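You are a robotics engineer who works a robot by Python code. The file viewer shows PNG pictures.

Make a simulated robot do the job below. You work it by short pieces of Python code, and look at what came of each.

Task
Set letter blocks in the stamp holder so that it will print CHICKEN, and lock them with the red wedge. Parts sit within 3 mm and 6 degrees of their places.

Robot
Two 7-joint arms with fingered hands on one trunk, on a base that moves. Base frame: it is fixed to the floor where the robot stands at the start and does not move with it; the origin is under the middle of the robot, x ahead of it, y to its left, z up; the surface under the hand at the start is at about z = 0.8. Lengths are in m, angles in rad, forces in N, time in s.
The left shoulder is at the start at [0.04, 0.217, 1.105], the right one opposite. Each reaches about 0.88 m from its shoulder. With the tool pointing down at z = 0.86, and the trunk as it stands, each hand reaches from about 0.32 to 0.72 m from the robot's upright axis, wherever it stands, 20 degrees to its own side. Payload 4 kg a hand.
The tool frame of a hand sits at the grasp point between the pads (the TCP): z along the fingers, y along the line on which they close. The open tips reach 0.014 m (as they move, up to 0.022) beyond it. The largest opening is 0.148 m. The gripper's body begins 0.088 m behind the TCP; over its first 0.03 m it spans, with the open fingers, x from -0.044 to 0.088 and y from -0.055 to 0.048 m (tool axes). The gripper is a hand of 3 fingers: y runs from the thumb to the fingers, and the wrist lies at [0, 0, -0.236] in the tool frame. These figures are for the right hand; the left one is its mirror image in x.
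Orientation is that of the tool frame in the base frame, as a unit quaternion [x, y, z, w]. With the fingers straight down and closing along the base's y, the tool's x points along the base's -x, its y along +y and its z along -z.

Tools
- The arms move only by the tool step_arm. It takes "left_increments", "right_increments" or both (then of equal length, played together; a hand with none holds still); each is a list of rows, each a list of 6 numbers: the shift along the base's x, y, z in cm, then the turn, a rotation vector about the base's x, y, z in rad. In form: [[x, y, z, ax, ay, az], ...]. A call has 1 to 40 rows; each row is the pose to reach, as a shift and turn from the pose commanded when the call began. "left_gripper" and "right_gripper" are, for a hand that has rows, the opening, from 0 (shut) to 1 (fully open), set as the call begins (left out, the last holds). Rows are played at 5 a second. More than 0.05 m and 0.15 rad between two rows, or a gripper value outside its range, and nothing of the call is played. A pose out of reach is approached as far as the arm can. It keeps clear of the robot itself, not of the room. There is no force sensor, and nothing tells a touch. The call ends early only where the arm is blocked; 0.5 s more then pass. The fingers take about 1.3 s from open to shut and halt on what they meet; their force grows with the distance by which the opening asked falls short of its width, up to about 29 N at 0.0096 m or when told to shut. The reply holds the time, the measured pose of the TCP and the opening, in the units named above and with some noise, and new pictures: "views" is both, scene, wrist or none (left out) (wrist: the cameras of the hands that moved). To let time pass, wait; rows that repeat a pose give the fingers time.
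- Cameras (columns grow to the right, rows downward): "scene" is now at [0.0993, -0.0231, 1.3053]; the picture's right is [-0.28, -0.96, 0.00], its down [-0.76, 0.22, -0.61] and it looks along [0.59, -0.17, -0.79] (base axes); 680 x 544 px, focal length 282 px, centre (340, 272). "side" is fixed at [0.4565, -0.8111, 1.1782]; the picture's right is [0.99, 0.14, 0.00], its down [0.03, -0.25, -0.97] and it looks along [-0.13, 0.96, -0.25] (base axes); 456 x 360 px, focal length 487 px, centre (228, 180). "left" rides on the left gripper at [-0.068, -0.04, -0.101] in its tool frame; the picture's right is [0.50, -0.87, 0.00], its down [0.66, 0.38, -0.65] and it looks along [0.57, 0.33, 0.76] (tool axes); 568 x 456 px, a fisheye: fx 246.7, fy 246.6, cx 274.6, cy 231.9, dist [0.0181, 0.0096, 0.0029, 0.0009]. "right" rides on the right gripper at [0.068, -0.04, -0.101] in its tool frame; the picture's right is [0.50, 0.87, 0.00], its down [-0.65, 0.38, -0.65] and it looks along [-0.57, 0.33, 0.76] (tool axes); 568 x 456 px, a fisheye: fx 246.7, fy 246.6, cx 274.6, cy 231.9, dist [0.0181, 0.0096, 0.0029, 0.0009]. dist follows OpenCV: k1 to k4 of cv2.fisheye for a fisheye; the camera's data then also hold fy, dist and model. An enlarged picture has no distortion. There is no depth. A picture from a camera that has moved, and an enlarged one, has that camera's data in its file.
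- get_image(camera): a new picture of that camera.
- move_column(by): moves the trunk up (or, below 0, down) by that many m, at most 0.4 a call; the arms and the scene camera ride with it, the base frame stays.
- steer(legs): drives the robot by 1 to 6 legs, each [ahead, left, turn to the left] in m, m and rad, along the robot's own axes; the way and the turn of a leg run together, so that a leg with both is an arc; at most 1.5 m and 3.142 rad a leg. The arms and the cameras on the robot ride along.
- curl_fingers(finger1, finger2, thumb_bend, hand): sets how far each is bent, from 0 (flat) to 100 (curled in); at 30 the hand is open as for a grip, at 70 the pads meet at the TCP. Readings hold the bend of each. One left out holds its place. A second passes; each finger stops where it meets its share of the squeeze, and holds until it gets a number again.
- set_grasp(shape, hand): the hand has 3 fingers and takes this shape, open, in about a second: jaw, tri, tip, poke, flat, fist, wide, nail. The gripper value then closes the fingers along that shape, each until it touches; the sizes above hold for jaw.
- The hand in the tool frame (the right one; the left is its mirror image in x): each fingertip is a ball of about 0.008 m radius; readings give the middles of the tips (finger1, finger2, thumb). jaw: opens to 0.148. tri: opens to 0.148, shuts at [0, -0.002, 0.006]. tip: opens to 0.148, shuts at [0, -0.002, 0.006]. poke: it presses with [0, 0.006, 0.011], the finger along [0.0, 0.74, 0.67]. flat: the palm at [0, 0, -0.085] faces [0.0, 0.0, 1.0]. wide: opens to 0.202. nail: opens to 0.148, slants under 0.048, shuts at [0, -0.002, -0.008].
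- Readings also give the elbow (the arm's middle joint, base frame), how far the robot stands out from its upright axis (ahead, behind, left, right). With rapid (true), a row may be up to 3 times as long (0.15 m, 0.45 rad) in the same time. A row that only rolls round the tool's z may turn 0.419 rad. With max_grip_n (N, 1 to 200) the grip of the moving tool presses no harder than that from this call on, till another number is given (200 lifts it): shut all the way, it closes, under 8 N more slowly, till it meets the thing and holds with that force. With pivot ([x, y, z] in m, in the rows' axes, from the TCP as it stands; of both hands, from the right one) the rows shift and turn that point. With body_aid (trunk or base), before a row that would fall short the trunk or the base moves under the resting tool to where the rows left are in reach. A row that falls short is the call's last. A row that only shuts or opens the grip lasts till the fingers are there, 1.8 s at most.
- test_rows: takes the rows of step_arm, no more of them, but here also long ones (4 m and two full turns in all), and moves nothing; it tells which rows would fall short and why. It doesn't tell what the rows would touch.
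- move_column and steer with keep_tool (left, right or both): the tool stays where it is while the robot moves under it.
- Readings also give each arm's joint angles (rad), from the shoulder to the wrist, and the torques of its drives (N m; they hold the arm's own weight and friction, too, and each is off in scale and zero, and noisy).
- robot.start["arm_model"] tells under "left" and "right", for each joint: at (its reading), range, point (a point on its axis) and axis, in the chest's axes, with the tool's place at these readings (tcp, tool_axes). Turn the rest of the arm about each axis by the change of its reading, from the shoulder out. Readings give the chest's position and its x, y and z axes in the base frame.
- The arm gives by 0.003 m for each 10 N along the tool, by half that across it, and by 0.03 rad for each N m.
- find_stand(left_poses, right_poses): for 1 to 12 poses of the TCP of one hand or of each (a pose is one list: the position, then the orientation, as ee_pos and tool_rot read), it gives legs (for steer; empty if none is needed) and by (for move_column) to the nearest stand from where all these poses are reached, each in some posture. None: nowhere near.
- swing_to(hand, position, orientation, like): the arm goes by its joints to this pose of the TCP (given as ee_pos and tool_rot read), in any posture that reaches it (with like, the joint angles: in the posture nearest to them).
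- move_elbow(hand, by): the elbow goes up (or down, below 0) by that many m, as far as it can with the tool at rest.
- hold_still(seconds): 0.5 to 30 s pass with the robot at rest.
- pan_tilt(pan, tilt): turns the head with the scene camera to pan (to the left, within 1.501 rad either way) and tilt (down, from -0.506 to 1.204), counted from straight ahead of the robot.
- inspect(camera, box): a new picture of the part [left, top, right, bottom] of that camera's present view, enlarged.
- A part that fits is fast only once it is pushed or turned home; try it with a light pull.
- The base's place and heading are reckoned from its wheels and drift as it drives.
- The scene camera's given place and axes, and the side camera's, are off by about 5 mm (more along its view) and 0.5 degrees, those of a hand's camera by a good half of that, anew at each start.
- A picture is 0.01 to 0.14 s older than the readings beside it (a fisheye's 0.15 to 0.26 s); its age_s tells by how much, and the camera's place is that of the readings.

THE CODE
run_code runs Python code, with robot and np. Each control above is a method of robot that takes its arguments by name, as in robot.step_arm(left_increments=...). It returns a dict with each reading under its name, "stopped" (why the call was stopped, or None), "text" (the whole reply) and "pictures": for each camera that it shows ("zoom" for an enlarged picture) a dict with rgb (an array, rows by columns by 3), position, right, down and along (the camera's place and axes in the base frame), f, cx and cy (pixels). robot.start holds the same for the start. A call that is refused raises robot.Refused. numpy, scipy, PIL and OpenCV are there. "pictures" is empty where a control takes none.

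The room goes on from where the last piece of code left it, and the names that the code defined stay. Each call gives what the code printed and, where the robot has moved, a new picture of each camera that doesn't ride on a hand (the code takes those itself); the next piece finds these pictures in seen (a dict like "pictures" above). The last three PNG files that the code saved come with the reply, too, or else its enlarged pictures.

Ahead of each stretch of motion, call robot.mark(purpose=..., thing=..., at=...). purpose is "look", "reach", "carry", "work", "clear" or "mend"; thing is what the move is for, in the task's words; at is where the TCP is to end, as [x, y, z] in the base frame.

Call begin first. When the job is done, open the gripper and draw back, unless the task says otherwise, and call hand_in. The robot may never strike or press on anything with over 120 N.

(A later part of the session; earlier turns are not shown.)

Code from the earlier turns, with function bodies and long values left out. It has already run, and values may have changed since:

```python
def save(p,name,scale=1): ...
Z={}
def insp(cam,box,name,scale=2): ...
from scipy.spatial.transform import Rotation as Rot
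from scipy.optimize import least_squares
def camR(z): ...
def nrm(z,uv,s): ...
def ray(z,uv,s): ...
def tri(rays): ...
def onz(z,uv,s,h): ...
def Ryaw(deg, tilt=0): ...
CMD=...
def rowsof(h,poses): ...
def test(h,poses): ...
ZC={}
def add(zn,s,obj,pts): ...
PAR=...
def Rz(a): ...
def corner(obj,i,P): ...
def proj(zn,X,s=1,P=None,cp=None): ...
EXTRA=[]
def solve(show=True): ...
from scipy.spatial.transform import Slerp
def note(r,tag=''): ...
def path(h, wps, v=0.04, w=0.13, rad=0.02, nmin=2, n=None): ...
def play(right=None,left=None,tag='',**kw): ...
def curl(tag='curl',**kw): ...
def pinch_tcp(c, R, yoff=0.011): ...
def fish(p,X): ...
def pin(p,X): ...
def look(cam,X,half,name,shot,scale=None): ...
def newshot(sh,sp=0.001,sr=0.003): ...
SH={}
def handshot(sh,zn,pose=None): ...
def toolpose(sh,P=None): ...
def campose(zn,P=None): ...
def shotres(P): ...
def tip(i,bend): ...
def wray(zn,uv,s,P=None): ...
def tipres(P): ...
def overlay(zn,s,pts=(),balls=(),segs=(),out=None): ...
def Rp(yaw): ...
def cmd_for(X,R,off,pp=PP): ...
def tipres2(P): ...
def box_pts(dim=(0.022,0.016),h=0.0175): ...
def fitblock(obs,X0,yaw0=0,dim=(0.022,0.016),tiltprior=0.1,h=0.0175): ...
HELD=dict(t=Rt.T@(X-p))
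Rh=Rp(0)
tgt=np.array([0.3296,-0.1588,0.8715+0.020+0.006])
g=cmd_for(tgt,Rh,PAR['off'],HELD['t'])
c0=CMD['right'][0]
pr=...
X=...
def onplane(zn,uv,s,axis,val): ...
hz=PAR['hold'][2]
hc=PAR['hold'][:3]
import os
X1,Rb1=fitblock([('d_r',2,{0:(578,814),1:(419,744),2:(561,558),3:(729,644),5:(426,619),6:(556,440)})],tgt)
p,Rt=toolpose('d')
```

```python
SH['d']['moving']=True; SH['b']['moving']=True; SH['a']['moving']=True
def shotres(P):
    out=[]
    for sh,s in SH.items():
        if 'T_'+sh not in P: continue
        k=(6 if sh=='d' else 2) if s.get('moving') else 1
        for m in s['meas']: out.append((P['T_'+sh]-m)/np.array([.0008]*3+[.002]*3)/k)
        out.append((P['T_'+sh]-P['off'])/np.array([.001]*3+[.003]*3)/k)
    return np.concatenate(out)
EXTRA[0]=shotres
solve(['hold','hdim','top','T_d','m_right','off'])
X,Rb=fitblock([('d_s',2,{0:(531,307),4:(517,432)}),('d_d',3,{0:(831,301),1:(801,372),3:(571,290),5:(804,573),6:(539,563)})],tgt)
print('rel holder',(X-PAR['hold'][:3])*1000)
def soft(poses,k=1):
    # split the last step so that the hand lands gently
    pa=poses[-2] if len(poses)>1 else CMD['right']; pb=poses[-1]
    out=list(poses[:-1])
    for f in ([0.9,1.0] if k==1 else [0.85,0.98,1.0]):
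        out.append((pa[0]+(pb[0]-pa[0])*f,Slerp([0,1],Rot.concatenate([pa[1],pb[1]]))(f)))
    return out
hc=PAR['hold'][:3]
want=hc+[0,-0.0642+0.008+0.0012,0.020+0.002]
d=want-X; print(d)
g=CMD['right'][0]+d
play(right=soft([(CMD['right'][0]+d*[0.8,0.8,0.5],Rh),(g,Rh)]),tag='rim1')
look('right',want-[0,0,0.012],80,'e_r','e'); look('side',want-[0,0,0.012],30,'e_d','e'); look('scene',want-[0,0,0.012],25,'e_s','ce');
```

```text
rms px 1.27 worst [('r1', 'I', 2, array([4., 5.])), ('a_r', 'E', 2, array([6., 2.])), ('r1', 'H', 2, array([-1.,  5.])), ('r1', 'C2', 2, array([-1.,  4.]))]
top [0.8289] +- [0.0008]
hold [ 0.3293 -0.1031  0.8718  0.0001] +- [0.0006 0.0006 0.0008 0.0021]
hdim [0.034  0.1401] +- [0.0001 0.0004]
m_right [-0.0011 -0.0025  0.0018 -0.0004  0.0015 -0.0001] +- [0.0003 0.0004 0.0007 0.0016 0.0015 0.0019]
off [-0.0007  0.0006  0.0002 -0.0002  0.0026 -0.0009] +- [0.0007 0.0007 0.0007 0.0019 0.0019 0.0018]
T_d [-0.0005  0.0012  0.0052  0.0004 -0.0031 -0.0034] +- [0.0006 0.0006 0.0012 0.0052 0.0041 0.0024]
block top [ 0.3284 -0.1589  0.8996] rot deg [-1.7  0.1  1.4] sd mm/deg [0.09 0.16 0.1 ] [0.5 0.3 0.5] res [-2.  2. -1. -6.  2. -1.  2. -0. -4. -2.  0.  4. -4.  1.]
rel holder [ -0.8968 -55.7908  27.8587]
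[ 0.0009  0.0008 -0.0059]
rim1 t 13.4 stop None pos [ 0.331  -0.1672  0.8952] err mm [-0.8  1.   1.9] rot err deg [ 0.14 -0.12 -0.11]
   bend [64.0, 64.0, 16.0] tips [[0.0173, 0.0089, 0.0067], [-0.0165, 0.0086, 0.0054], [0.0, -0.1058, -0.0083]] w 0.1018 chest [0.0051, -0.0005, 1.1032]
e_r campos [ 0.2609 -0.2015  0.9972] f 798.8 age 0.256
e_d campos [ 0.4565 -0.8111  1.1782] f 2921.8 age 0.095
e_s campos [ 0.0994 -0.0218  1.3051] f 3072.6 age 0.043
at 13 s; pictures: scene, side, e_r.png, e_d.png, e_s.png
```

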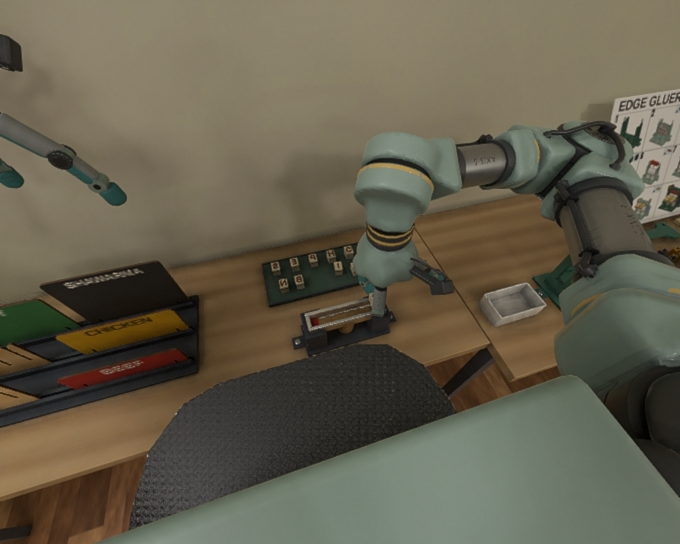

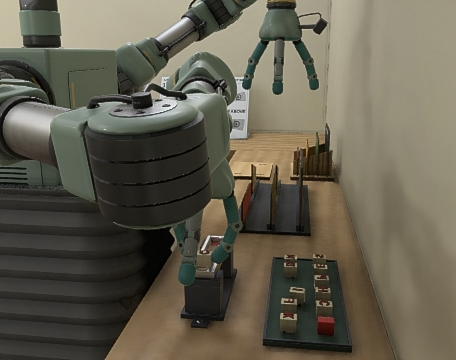

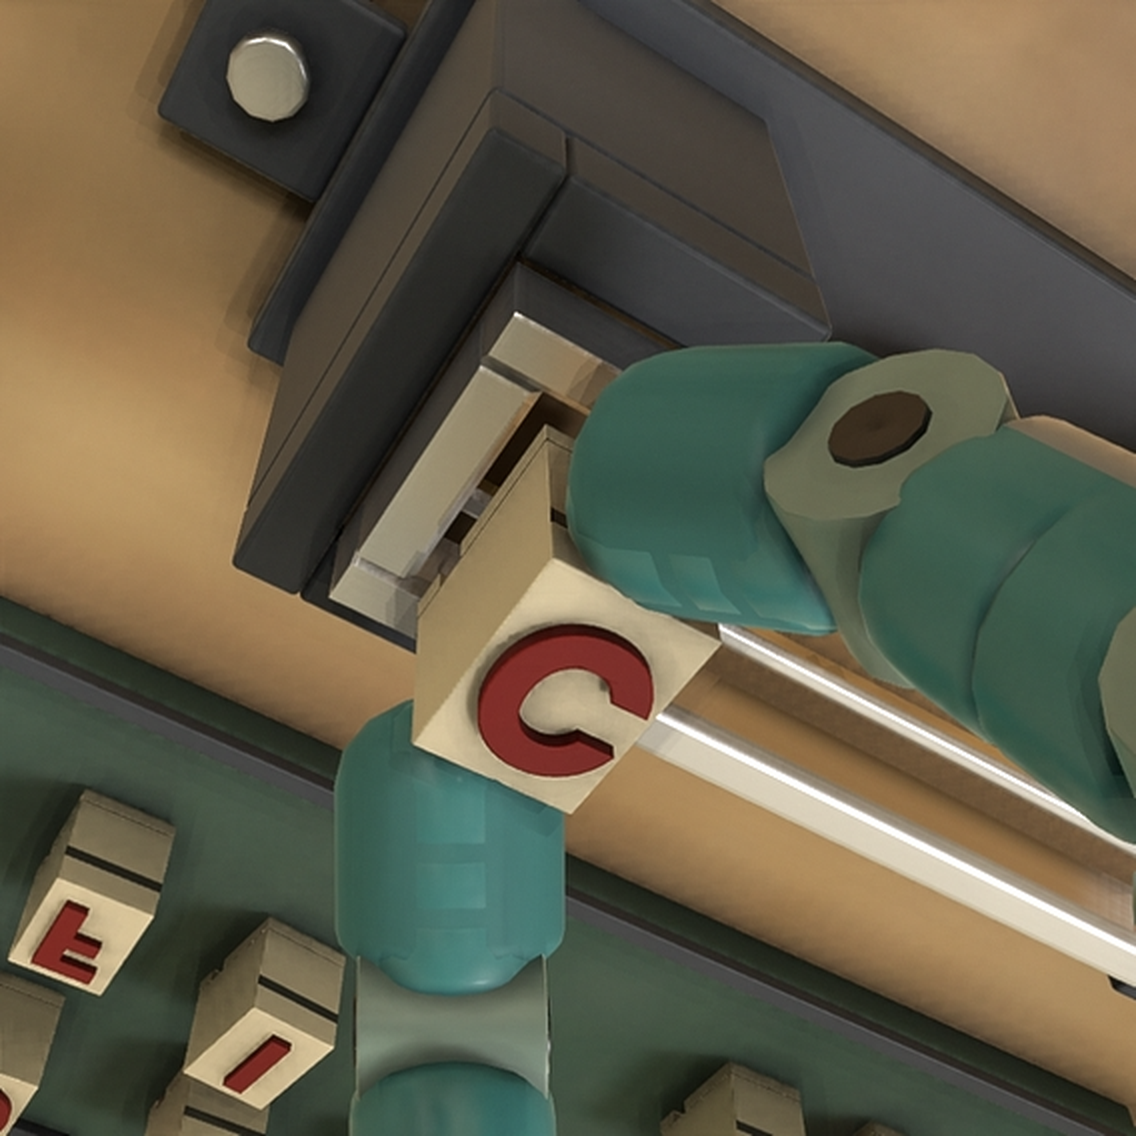

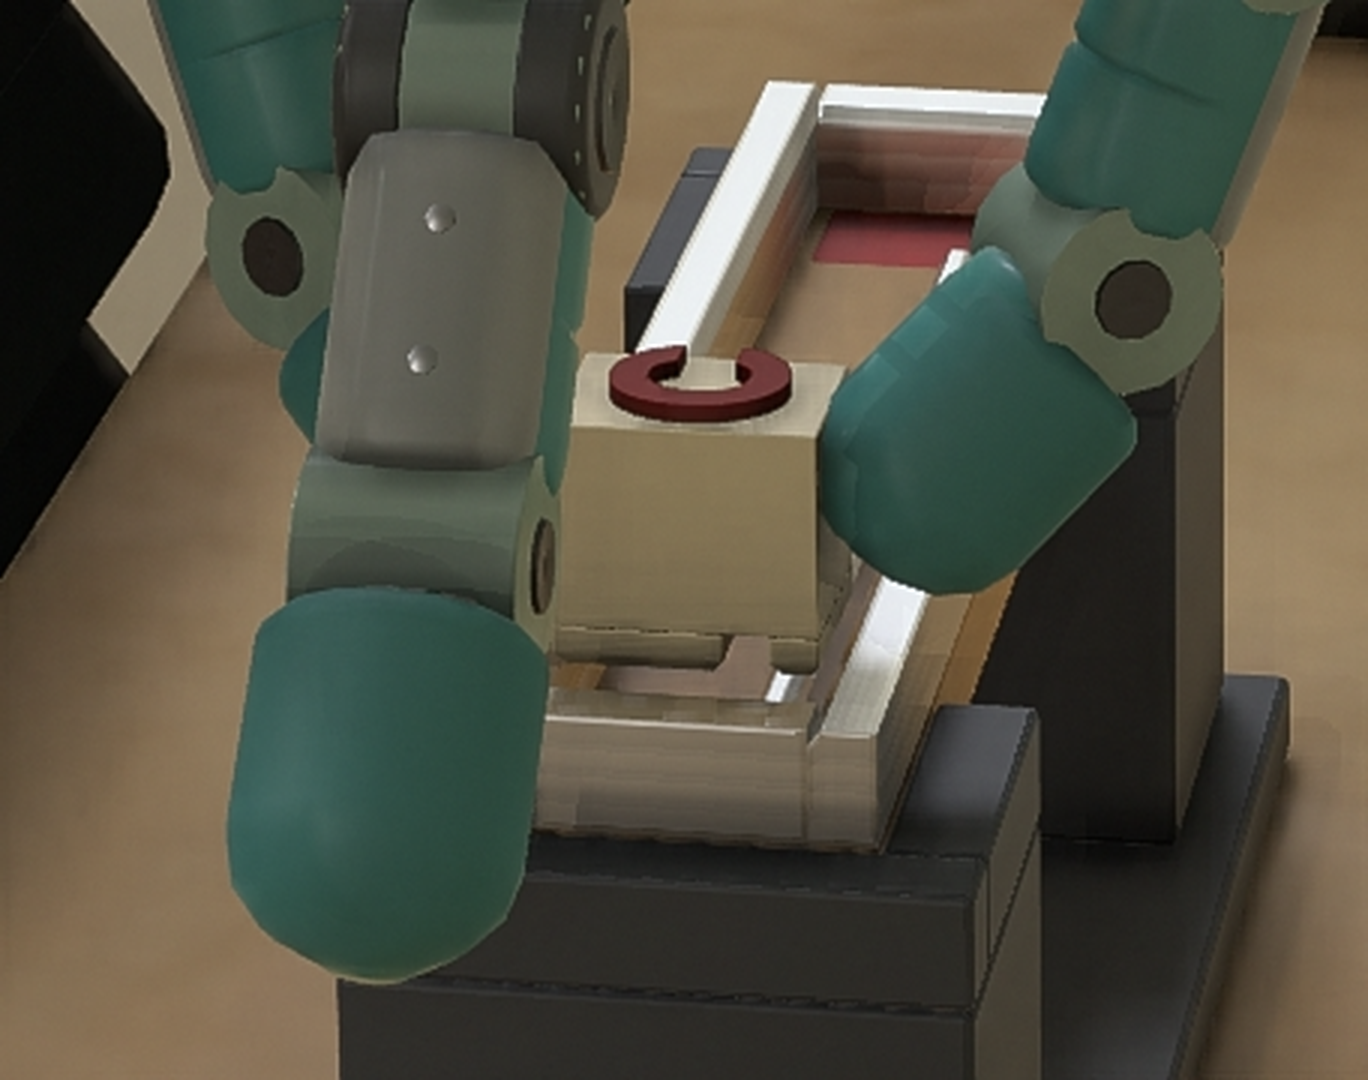

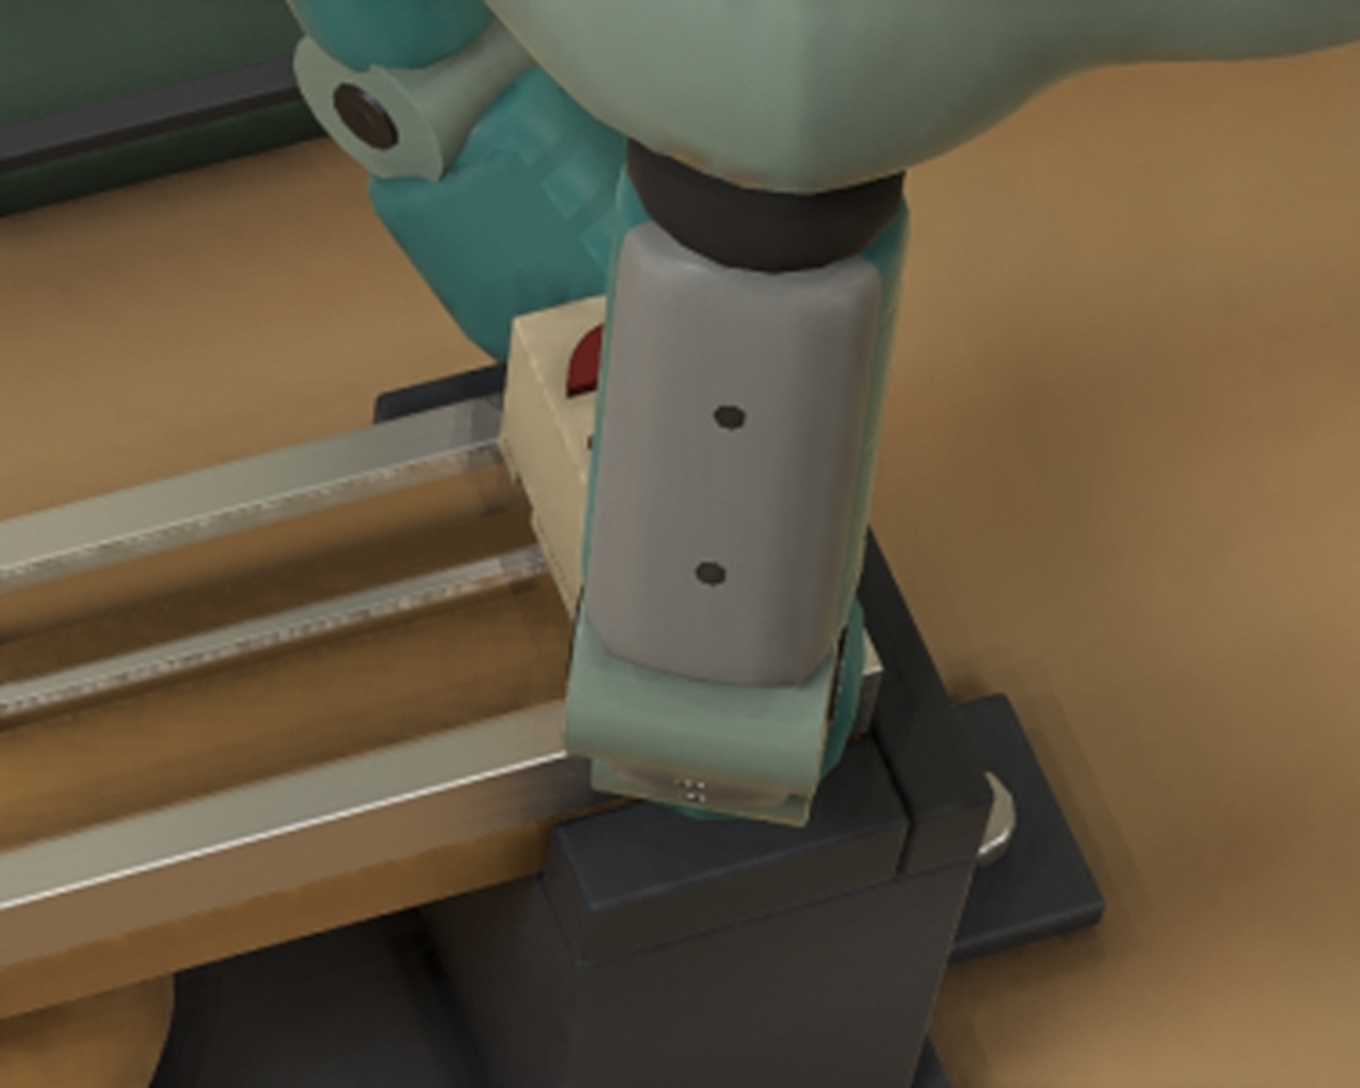

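```python
handshot('e','e_r')
add('e_r',2,'hold',{2:(517,313),1:(330,597)}); add('e_r',2,'F',[(100,996),(8,959)]); add('e_r',2,'I',[(261,1110),(183,1071),None,(334,1048)])
solve(['hold','hdim','top','T_e','m_right','off'])
ob=[('e_r',2,{0:(570,814),1:(412,744),2:(553,558),3:(721,644),5:(418,619),6:(548,440)}),('e_d',3,{0:(845,366),1:(816,437),2:(570,425),3:(586,354),5:(819,638)})]
X,Rb=fitblock(ob[:1],want); print('rel holder',(X-PAR['hold'][:3])*1000)
X,Rb=fitblock(ob,want); print('rel holder',(X-PAR['hold'][:3])*1000,'foot',(X+Rb.apply([0,0,-0.02])-PAR['hold'][:3])*1000)
p,Rt=toolpose('e'); print('in tool',Rt.T@(X-p)*1000)
```

```text
rms px 1.25 worst [('r1', 'I', 2, array([4., 5.])), ('a_r', 'E', 2, array([6., 2.])), ('r1', 'H', 2, array([-1.,  5.])), ('r1', 'C2', 2, array([-1.,  4.]))]
top [0.8287] +- [0.0007]
hold [ 0.3294 -0.1032  0.8716  0.0007] +- [0.0005 0.0005 0.0007 0.002 ]
hdim [0.034  0.1402] +- [0.0001 0.0004]
m_right [-0.001  -0.0026  0.0018 -0.0008  0.0009 -0.0007] +- [0.0003 0.0003 0.0007 0.0015 0.0015 0.0018]
off [-0.0009  0.0007  0.0005  0.0003  0.0018 -0.0011] +- [0.0006 0.0006 0.0006 0.0016 0.0017 0.0016]
T_e [-0.0016  0.0008  0.0016  0.0014 -0.001  -0.0019] +- [0.0004 0.0004 0.0004 0.0013 0.0013 0.0011]
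block top [ 0.3306 -0.1576  0.8926] rot deg [-1.5 -0.4 -0.5] sd mm/deg [0.37 0.25 0.6 ] [0.5 0.5 0.4] res [ 0.  1. -1. -1.  0.  0.  1.  0.  0. -0. -1.  1.]
rel holder [  1.2411 -54.3306  20.973 ]
block top [ 0.3299 -0.158   0.8935] rot deg [-1.6  0.1  0.5] sd mm/deg [0.06 0.09 0.08] [0.4 0.3 0.3] res [  4.   0.  -0.   0.  -2.  -1.   2.  -2.   1.  -1.  -3.  -2.   9.  -2.   6.   0. -18.  -2.   4.  -3.   4.   3.]
rel holder [  0.5486 -54.7293  21.9195] foot [  0.5044 -55.2817   1.9272]
in tool [0.2414 9.4358 0.9279]
at 13 s; pictures: none, as the robot has not moved
```

```python
X,Rb=fitblock([ob[0],('e_d',3,{0:(845,366),1:(816,437),3:(586,354),5:(819,638)})],want); print('rel holder',(X-PAR['hold'][:3])*1000)
d=np.array([-0.0003,0,-0.0084]); c0=CMD['right'][0]
play(right=[(c0+d*[1,1,f],Rh) for f in (0.3,0.65,0.93,1.0)],tag='in1')
look('right',want-[0,0,0.018],70,'f_r','f'); look('side',want-[0,0,0.018],30,'f_d','f');
```

```text
block top [ 0.3297 -0.1581  0.8937] rot deg [-1.7 -0.3 -0.1] sd mm/deg [0.06 0.09 0.09] [0.4 0.3 0.3] res [ 2. -0. -1. -1. -1. -3.  3. -3. -0. -2. -2. -4.  7. -3.  1. -2.  2. -4.  1.  1.]
rel holder [  0.3093 -54.8698  22.0978]
in1 t 14.7 stop None pos [ 0.3308 -0.1682  0.8888] err mm [-0.7 -0.   3.9] rot err deg [ 0.25 -0.12 -0.11]
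   bend [64.0, 64.0, 16.0] tips [[0.0173, 0.0089, 0.0067], [-0.0167, 0.009, 0.0072], [0.0, -0.1058, -0.0083]] w 0.1023 chest [0.0033, 0.0017, 1.1034]
f_r campos [ 0.26   -0.2021  0.9926] f 930.4 age 0.24
f_d campos [ 0.4565 -0.8111  1.1782] f 2921.8 age 0.046
at 15 s; pictures: scene, side, f_r.png, f_d.png
```

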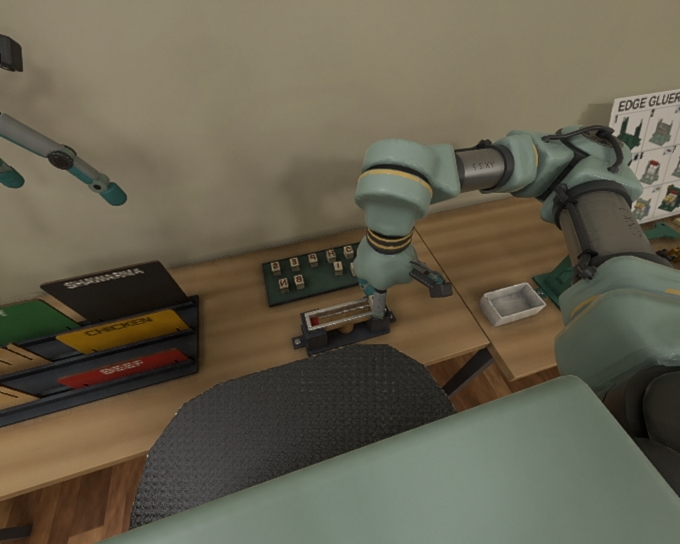

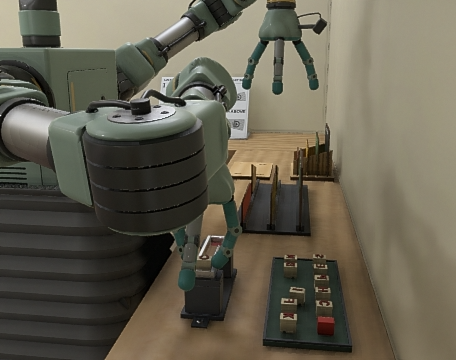

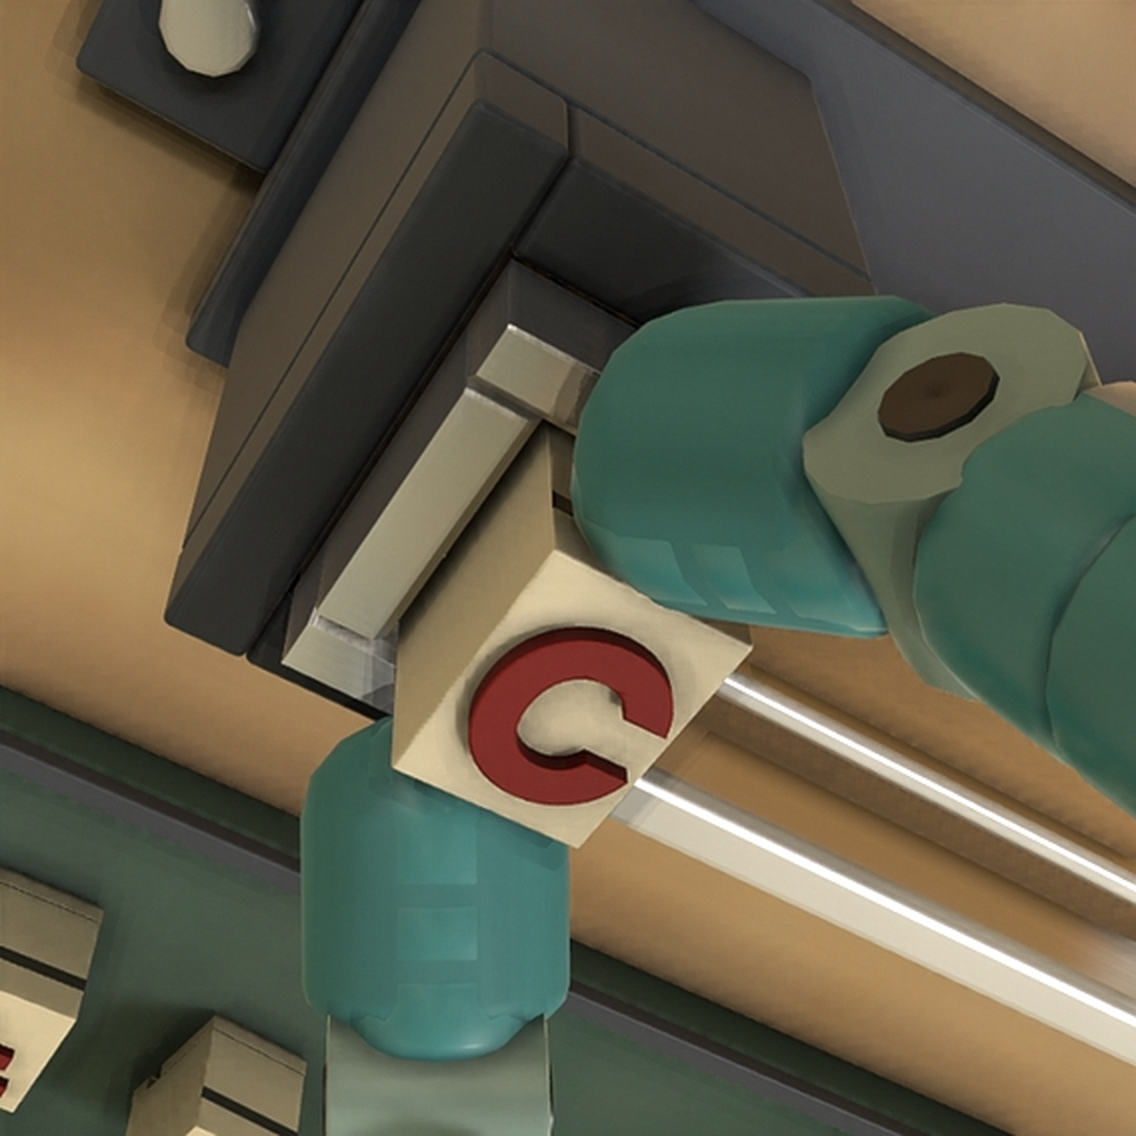

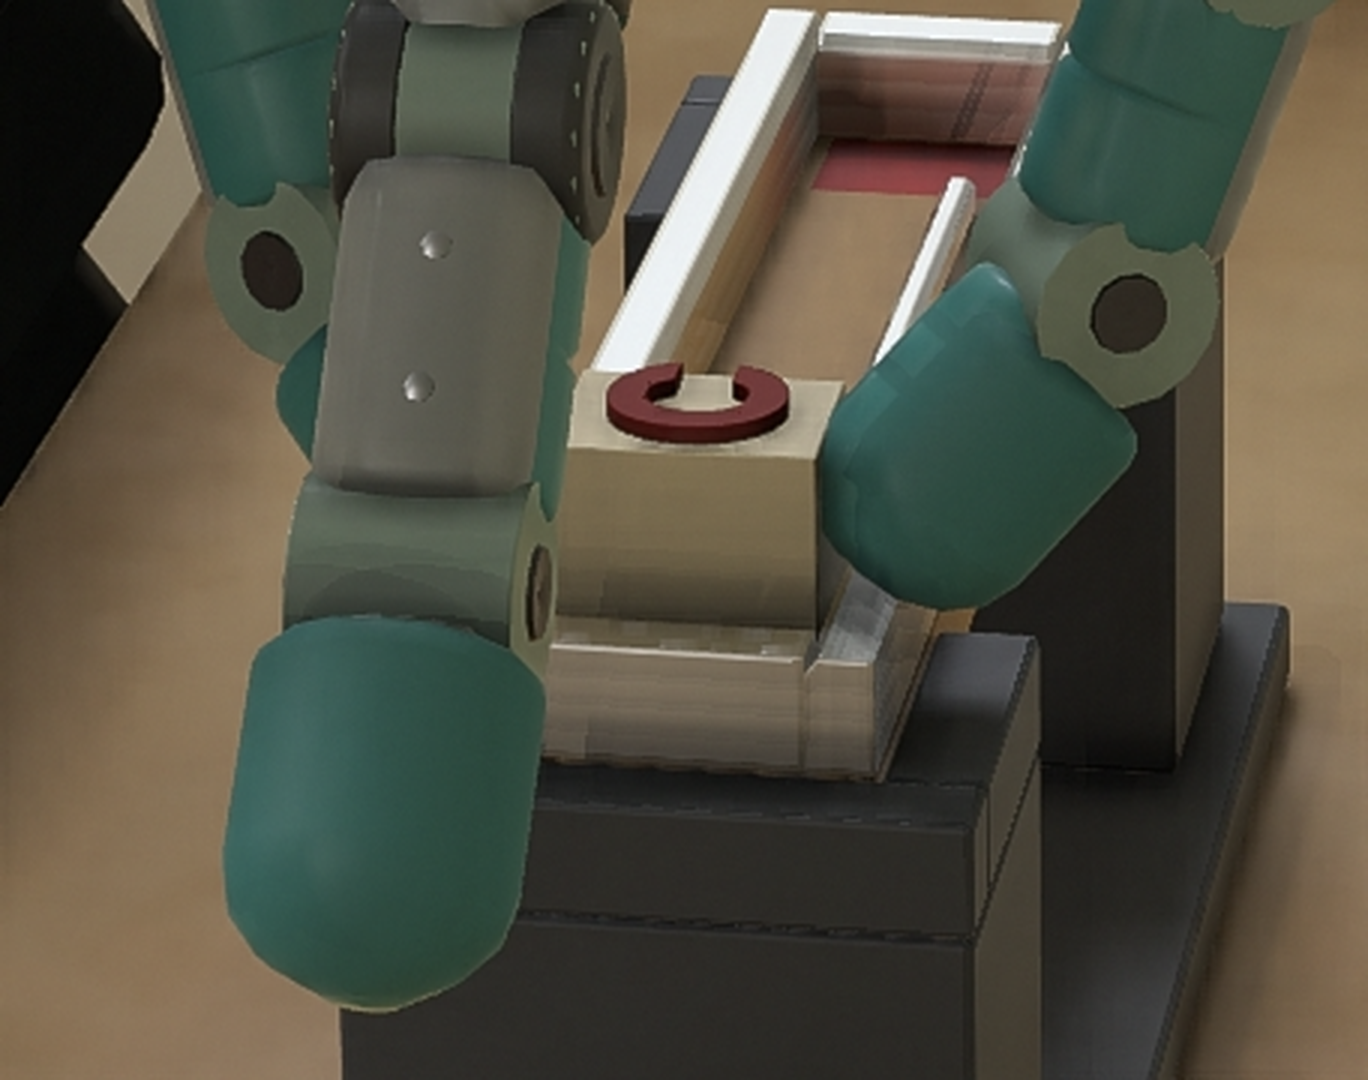

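```python
robot.mark(purpose='clear',thing='letter block C',at=list(map(float,CMD['right'][0]+[0,0,0.03])))
curl(finger1=60.5,finger2=60.5)
look('right',want-[0,0,0.018],70,'g_r','g'); look('side',want-[0,0,0.018],30,'g_d','g');
```

```text
curl t 16.1 stop None pos [ 0.3308 -0.1688  0.8849] err mm [-0.7 -0.6 -0. ] rot err deg [ 0.02 -0.23 -0.11]
   bend [60.0, 60.0, 16.0] tips [[0.0228, 0.0133, 0.0068], [-0.0223, 0.0131, 0.0057], [0.0, -0.1058, -0.0083]] w 0.1074 chest [0.0047, 0.0007, 1.1053]
g_r campos [ 0.2612 -0.2019  0.9881] f 932.7 age 0.224
g_d campos [ 0.4565 -0.8111  1.1782] f 2921.8 age 0.063
at 16 s; pictures: scene, side, g_r.png, g_d.png
```

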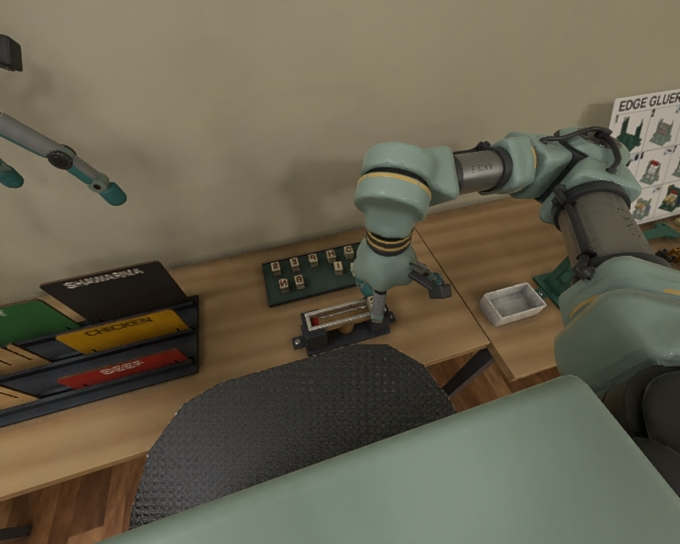

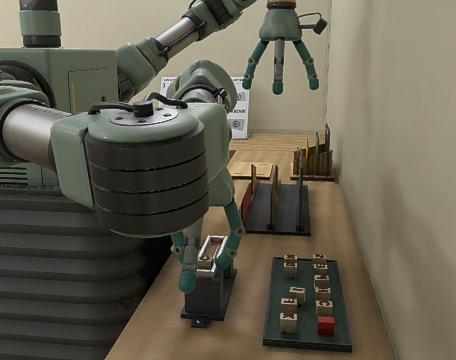

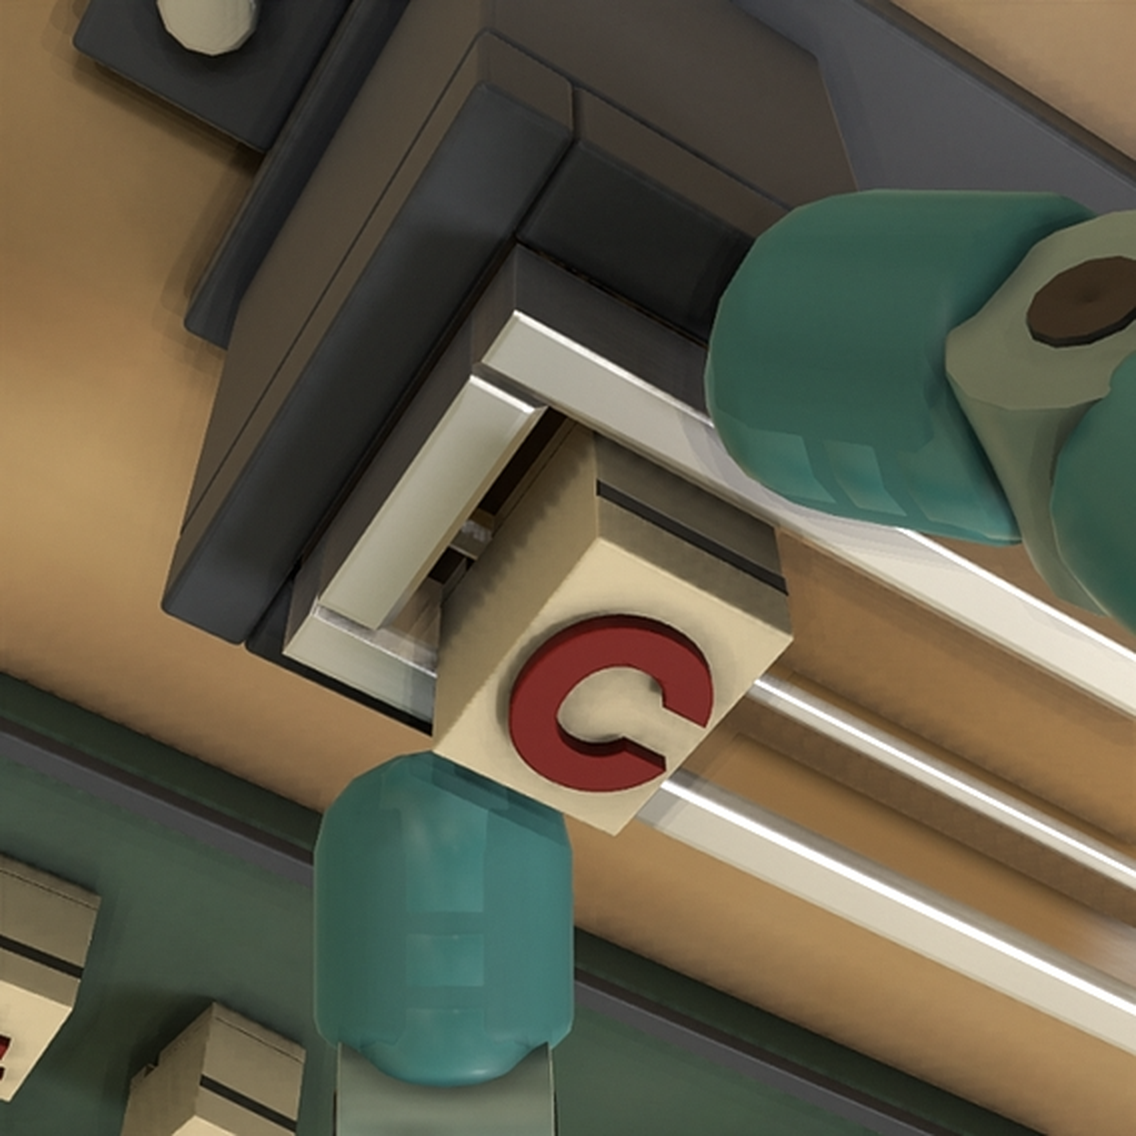

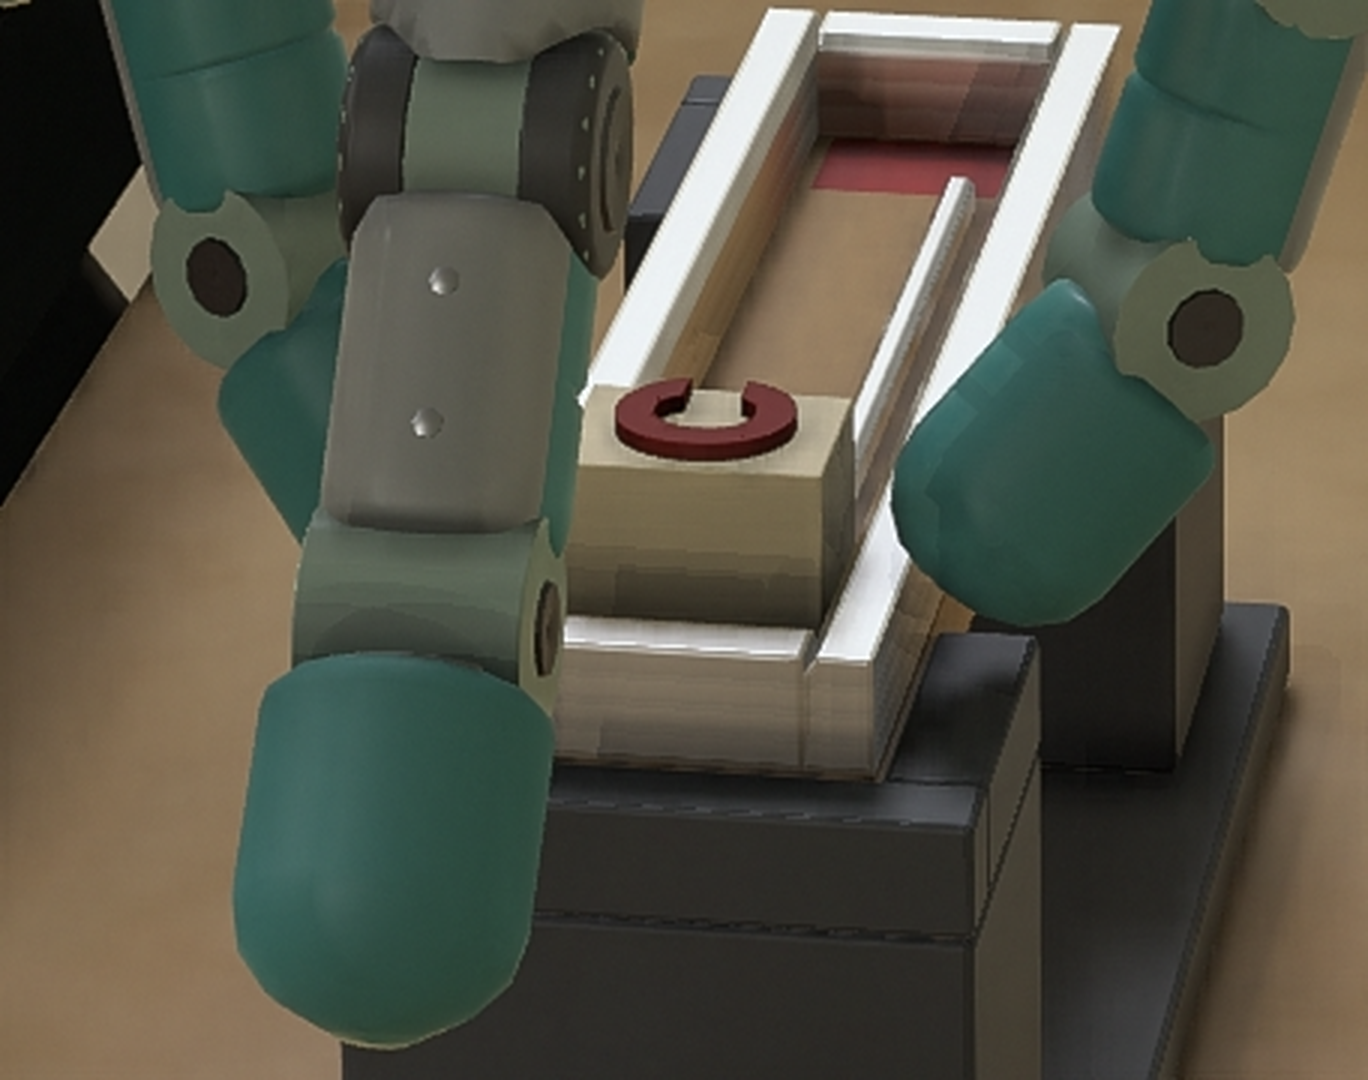

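```python
def camfit(zn,s,corners,sh=None,k=2):
    # pose of one hand shot from known points only
    sh=sh or ZC[zn][1]
    if sh not in SH: handshot(sh,zn)
    t0=np.mean(SH[sh]['meas'],0)
    def f(t):
        P=dict(PAR); P['T_'+sh]=t; cp=campose(zn,P); o=[]
        for (obj,i),uv in corners.items(): o+=list((proj(zn,corner(obj,i,PAR),s,cp=cp)-uv)/1.5)
        return np.r_[o,(t-t0)/np.array([.0007]*3+[.0015]*3)/k]
    r=least_squares(f,t0,x_scale=0.001); PAR['T_'+sh]=r.x; print('shot',sh,r.x,'res',(r.fun[:-6]*1.5).round(0))
camfit('g_r',2,{('hold',2):(517,311),('hold',1):(284,654)},k=1)
X,Rb=fitblock([('g_r',2,{0:(615,835),1:(433,749),2:(598,536),3:(793,639)}),('g_d',3,{0:(853,398),1:(821,477),3:(594,386)})],want,tiltprior=0.03); print('rel holder',(X-PAR['hold'][:3])*1000)
p,Rt=toolpose('g'); print('ball centre z rel rim',(p+Rt@tip(0,60.5))[2]-PAR['hold'][2])
```

```text
shot g [-0.0014  0.0005 -0.0006  0.0009 -0.0013 -0.0014] res [-1.  1.  1. -1.]
block top [ 0.3293 -0.1553  0.8828] rot deg [-0.4  0.  -0. ] sd mm/deg [0.07 0.09 0.11] [0.6 0.4 0.3] res [ 1.  1. -3.  1. -0. -1.  3. -2.  2.  1.  0.  1. -1. -1.]
rel holder [ -0.0277 -52.0537  11.1333]
ball centre z rel rim 0.006059431533162907
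at 16 s; pictures: none, as the robot has not moved
```

```python
def height(zn,s,top,uv):
    o,d=wray(zn,uv,s); A=np.c_[d,[0,0,1.]]; t=np.linalg.lstsq(A,top-o,rcond=None); return t[0][1]*1000
print('K side',height('d1',3,corner('K',1,PAR),(487,886)),height('d1',3,corner('K',2,PAR),(221,869)),'body',height('d1',3,corner('K',1,PAR),(491,857)))
print('C1 side',height('d2',3,corner('C1',1,PAR),(508,705)),'hand',height('b_r',2,corner('C1',2,PAR),(570,340)),height('b_r',2,corner('C1',2,PAR),(571,356)))
print('scene',height('s1',2,corner('N',3,PAR),(491,838)),height('s2',2,corner('K',3,PAR),(890,682)))
print('W',height('d1',3,corner('W',1,PAR),(1101,925)),PAR['Wd'],PAR['top'])
print('wall',height('g_r',2,corner('hold',2,PAR),(515,243)),height('h1',2,corner('hold',3,PAR),(521,778)),height('h2',2,corner('hold',2,PAR),(955,675)),height('h3',3,corner('hold',1,PAR),(803,865)))
print('patch',(tri([wray('h1',(731,334),2),wray('r2',(694,843),2)])[0]-PAR['hold'][:3])*1000,(tri([wray('r2',(779,756),2),wray('h3',(741,280),3)])[0]-PAR['hold'][:3])*1000)
look('side',np.r_[PAR['W'][:2],0.82],30,'w_d','g',3);look('scene',np.r_[PAR['hold'][0],-0.155,0.88],25,'g_s','cg');
```

```text
K side 19.850319540114036 20.13076727829536 body 17.167564978837138
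C1 side 20.072147448358095 hand 19.64851796432575 17.21462914549118
scene 19.1906798176491 19.34372641820191
W 18.718274212081567 [0.0211 0.0144 0.8277] [0.8287]
wall 10.2328681813412 10.496469376458814 10.437408832807947 9.785070596849934
patch [ 9.3673 49.8738 -9.6222] [-9.3323 50.0772 -9.9486]
w_d campos [ 0.4565 -0.8111  1.1782] f 2921.8 age 0.063
g_s campos [ 0.0995 -0.0217  1.3051] f 3048.2 age 0.044
at 16 s; pictures: w_d.png, g_s.png
```

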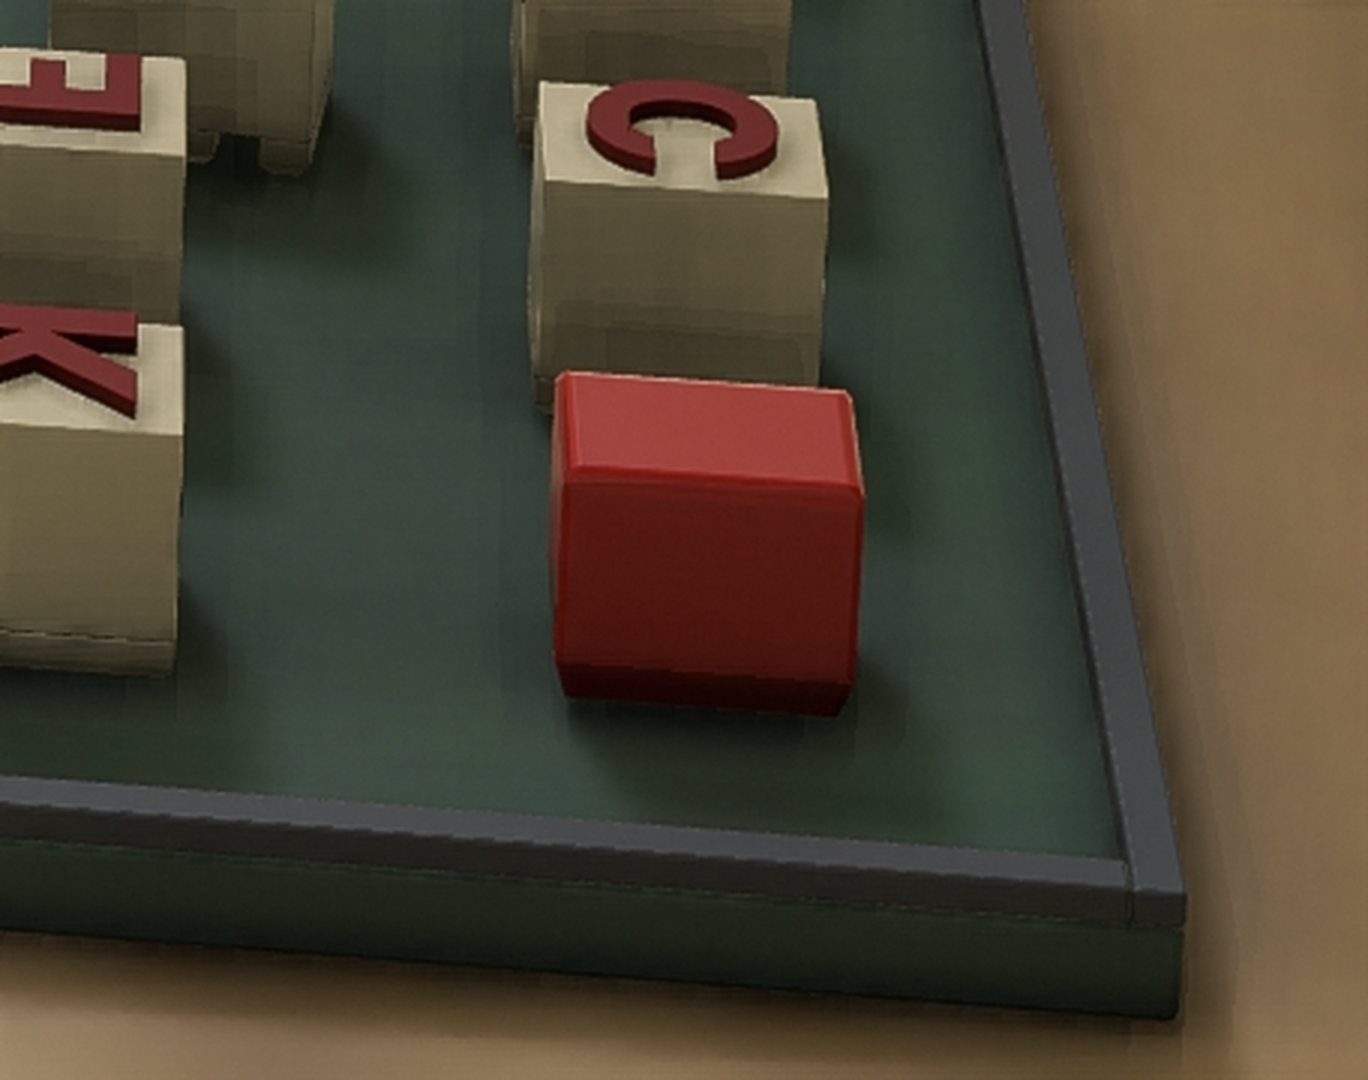

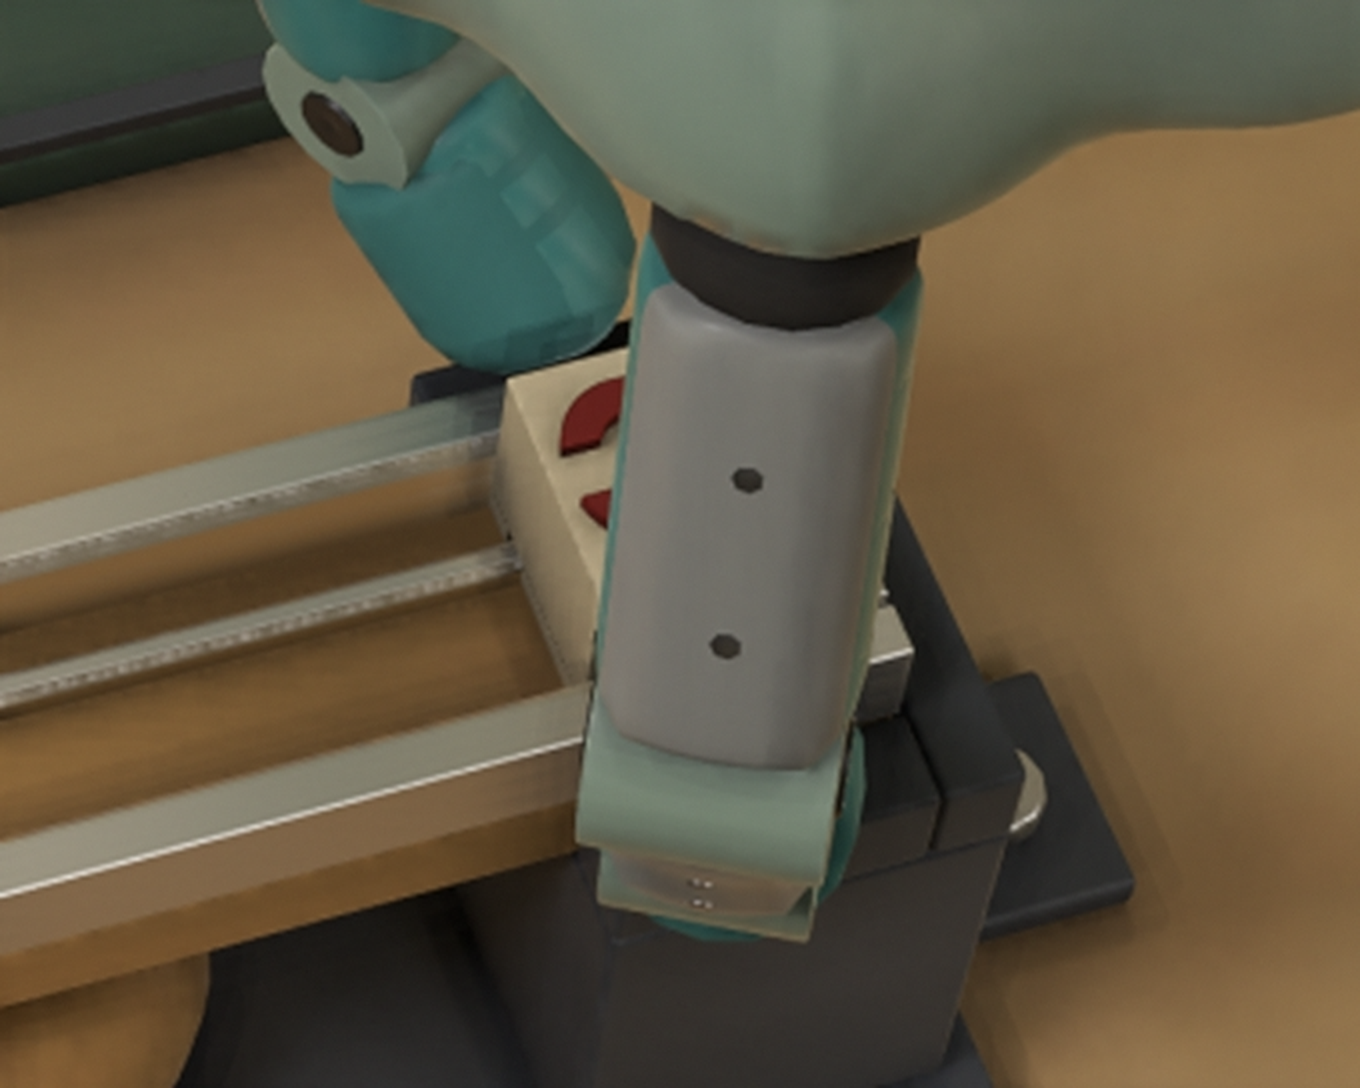

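```python
hc=PAR['hold'][:3]
look('right',hc+[0,-0.060,-0.004],26,'g_r2','g');
X,Rb=fitblock([('g_r',2,{0:(615,835),1:(433,749),2:(598,536),3:(793,639)}),('g_d',3,{0:(853,398),1:(821,477),3:(594,386)})],want,tiltprior=0.03)
def boxsegs(X,Rb,dim=(0.022,0.016),h=0.02):
    B=X+Rb.apply(box_pts(dim,h)); return [(B[i],B[(i+1)%4]) for i in range(4)]+[(B[4+i],B[4+(i+1)%4]) for i in range(4)]+[(B[i],B[i+4]) for i in range(4)]
HS=boxsegs(hc,Rot.from_rotvec([0,0,PAR['hold'][3]]),PAR['hdim'],0.01)
overlay('g_r2',2,segs=boxsegs(X,Rb,h=0.0172)+HS); overlay('g_d',3,segs=boxsegs(X,Rb,h=0.0172)+HS)
```

```text
g_r2 campos [ 0.2612 -0.2019  0.9881] f 2118.9 age 0.224
block top [ 0.3293 -0.1553  0.8828] rot deg [-0.4  0.  -0. ] sd mm/deg [0.07 0.09 0.11] [0.6 0.4 0.3] res [ 1.  1. -3.  1. -0. -1.  3. -2.  2.  1.  0.  1. -1. -1.]
at 16 s; pictures: g_r2.png, g_r2_o.png, g_d_o.png
```

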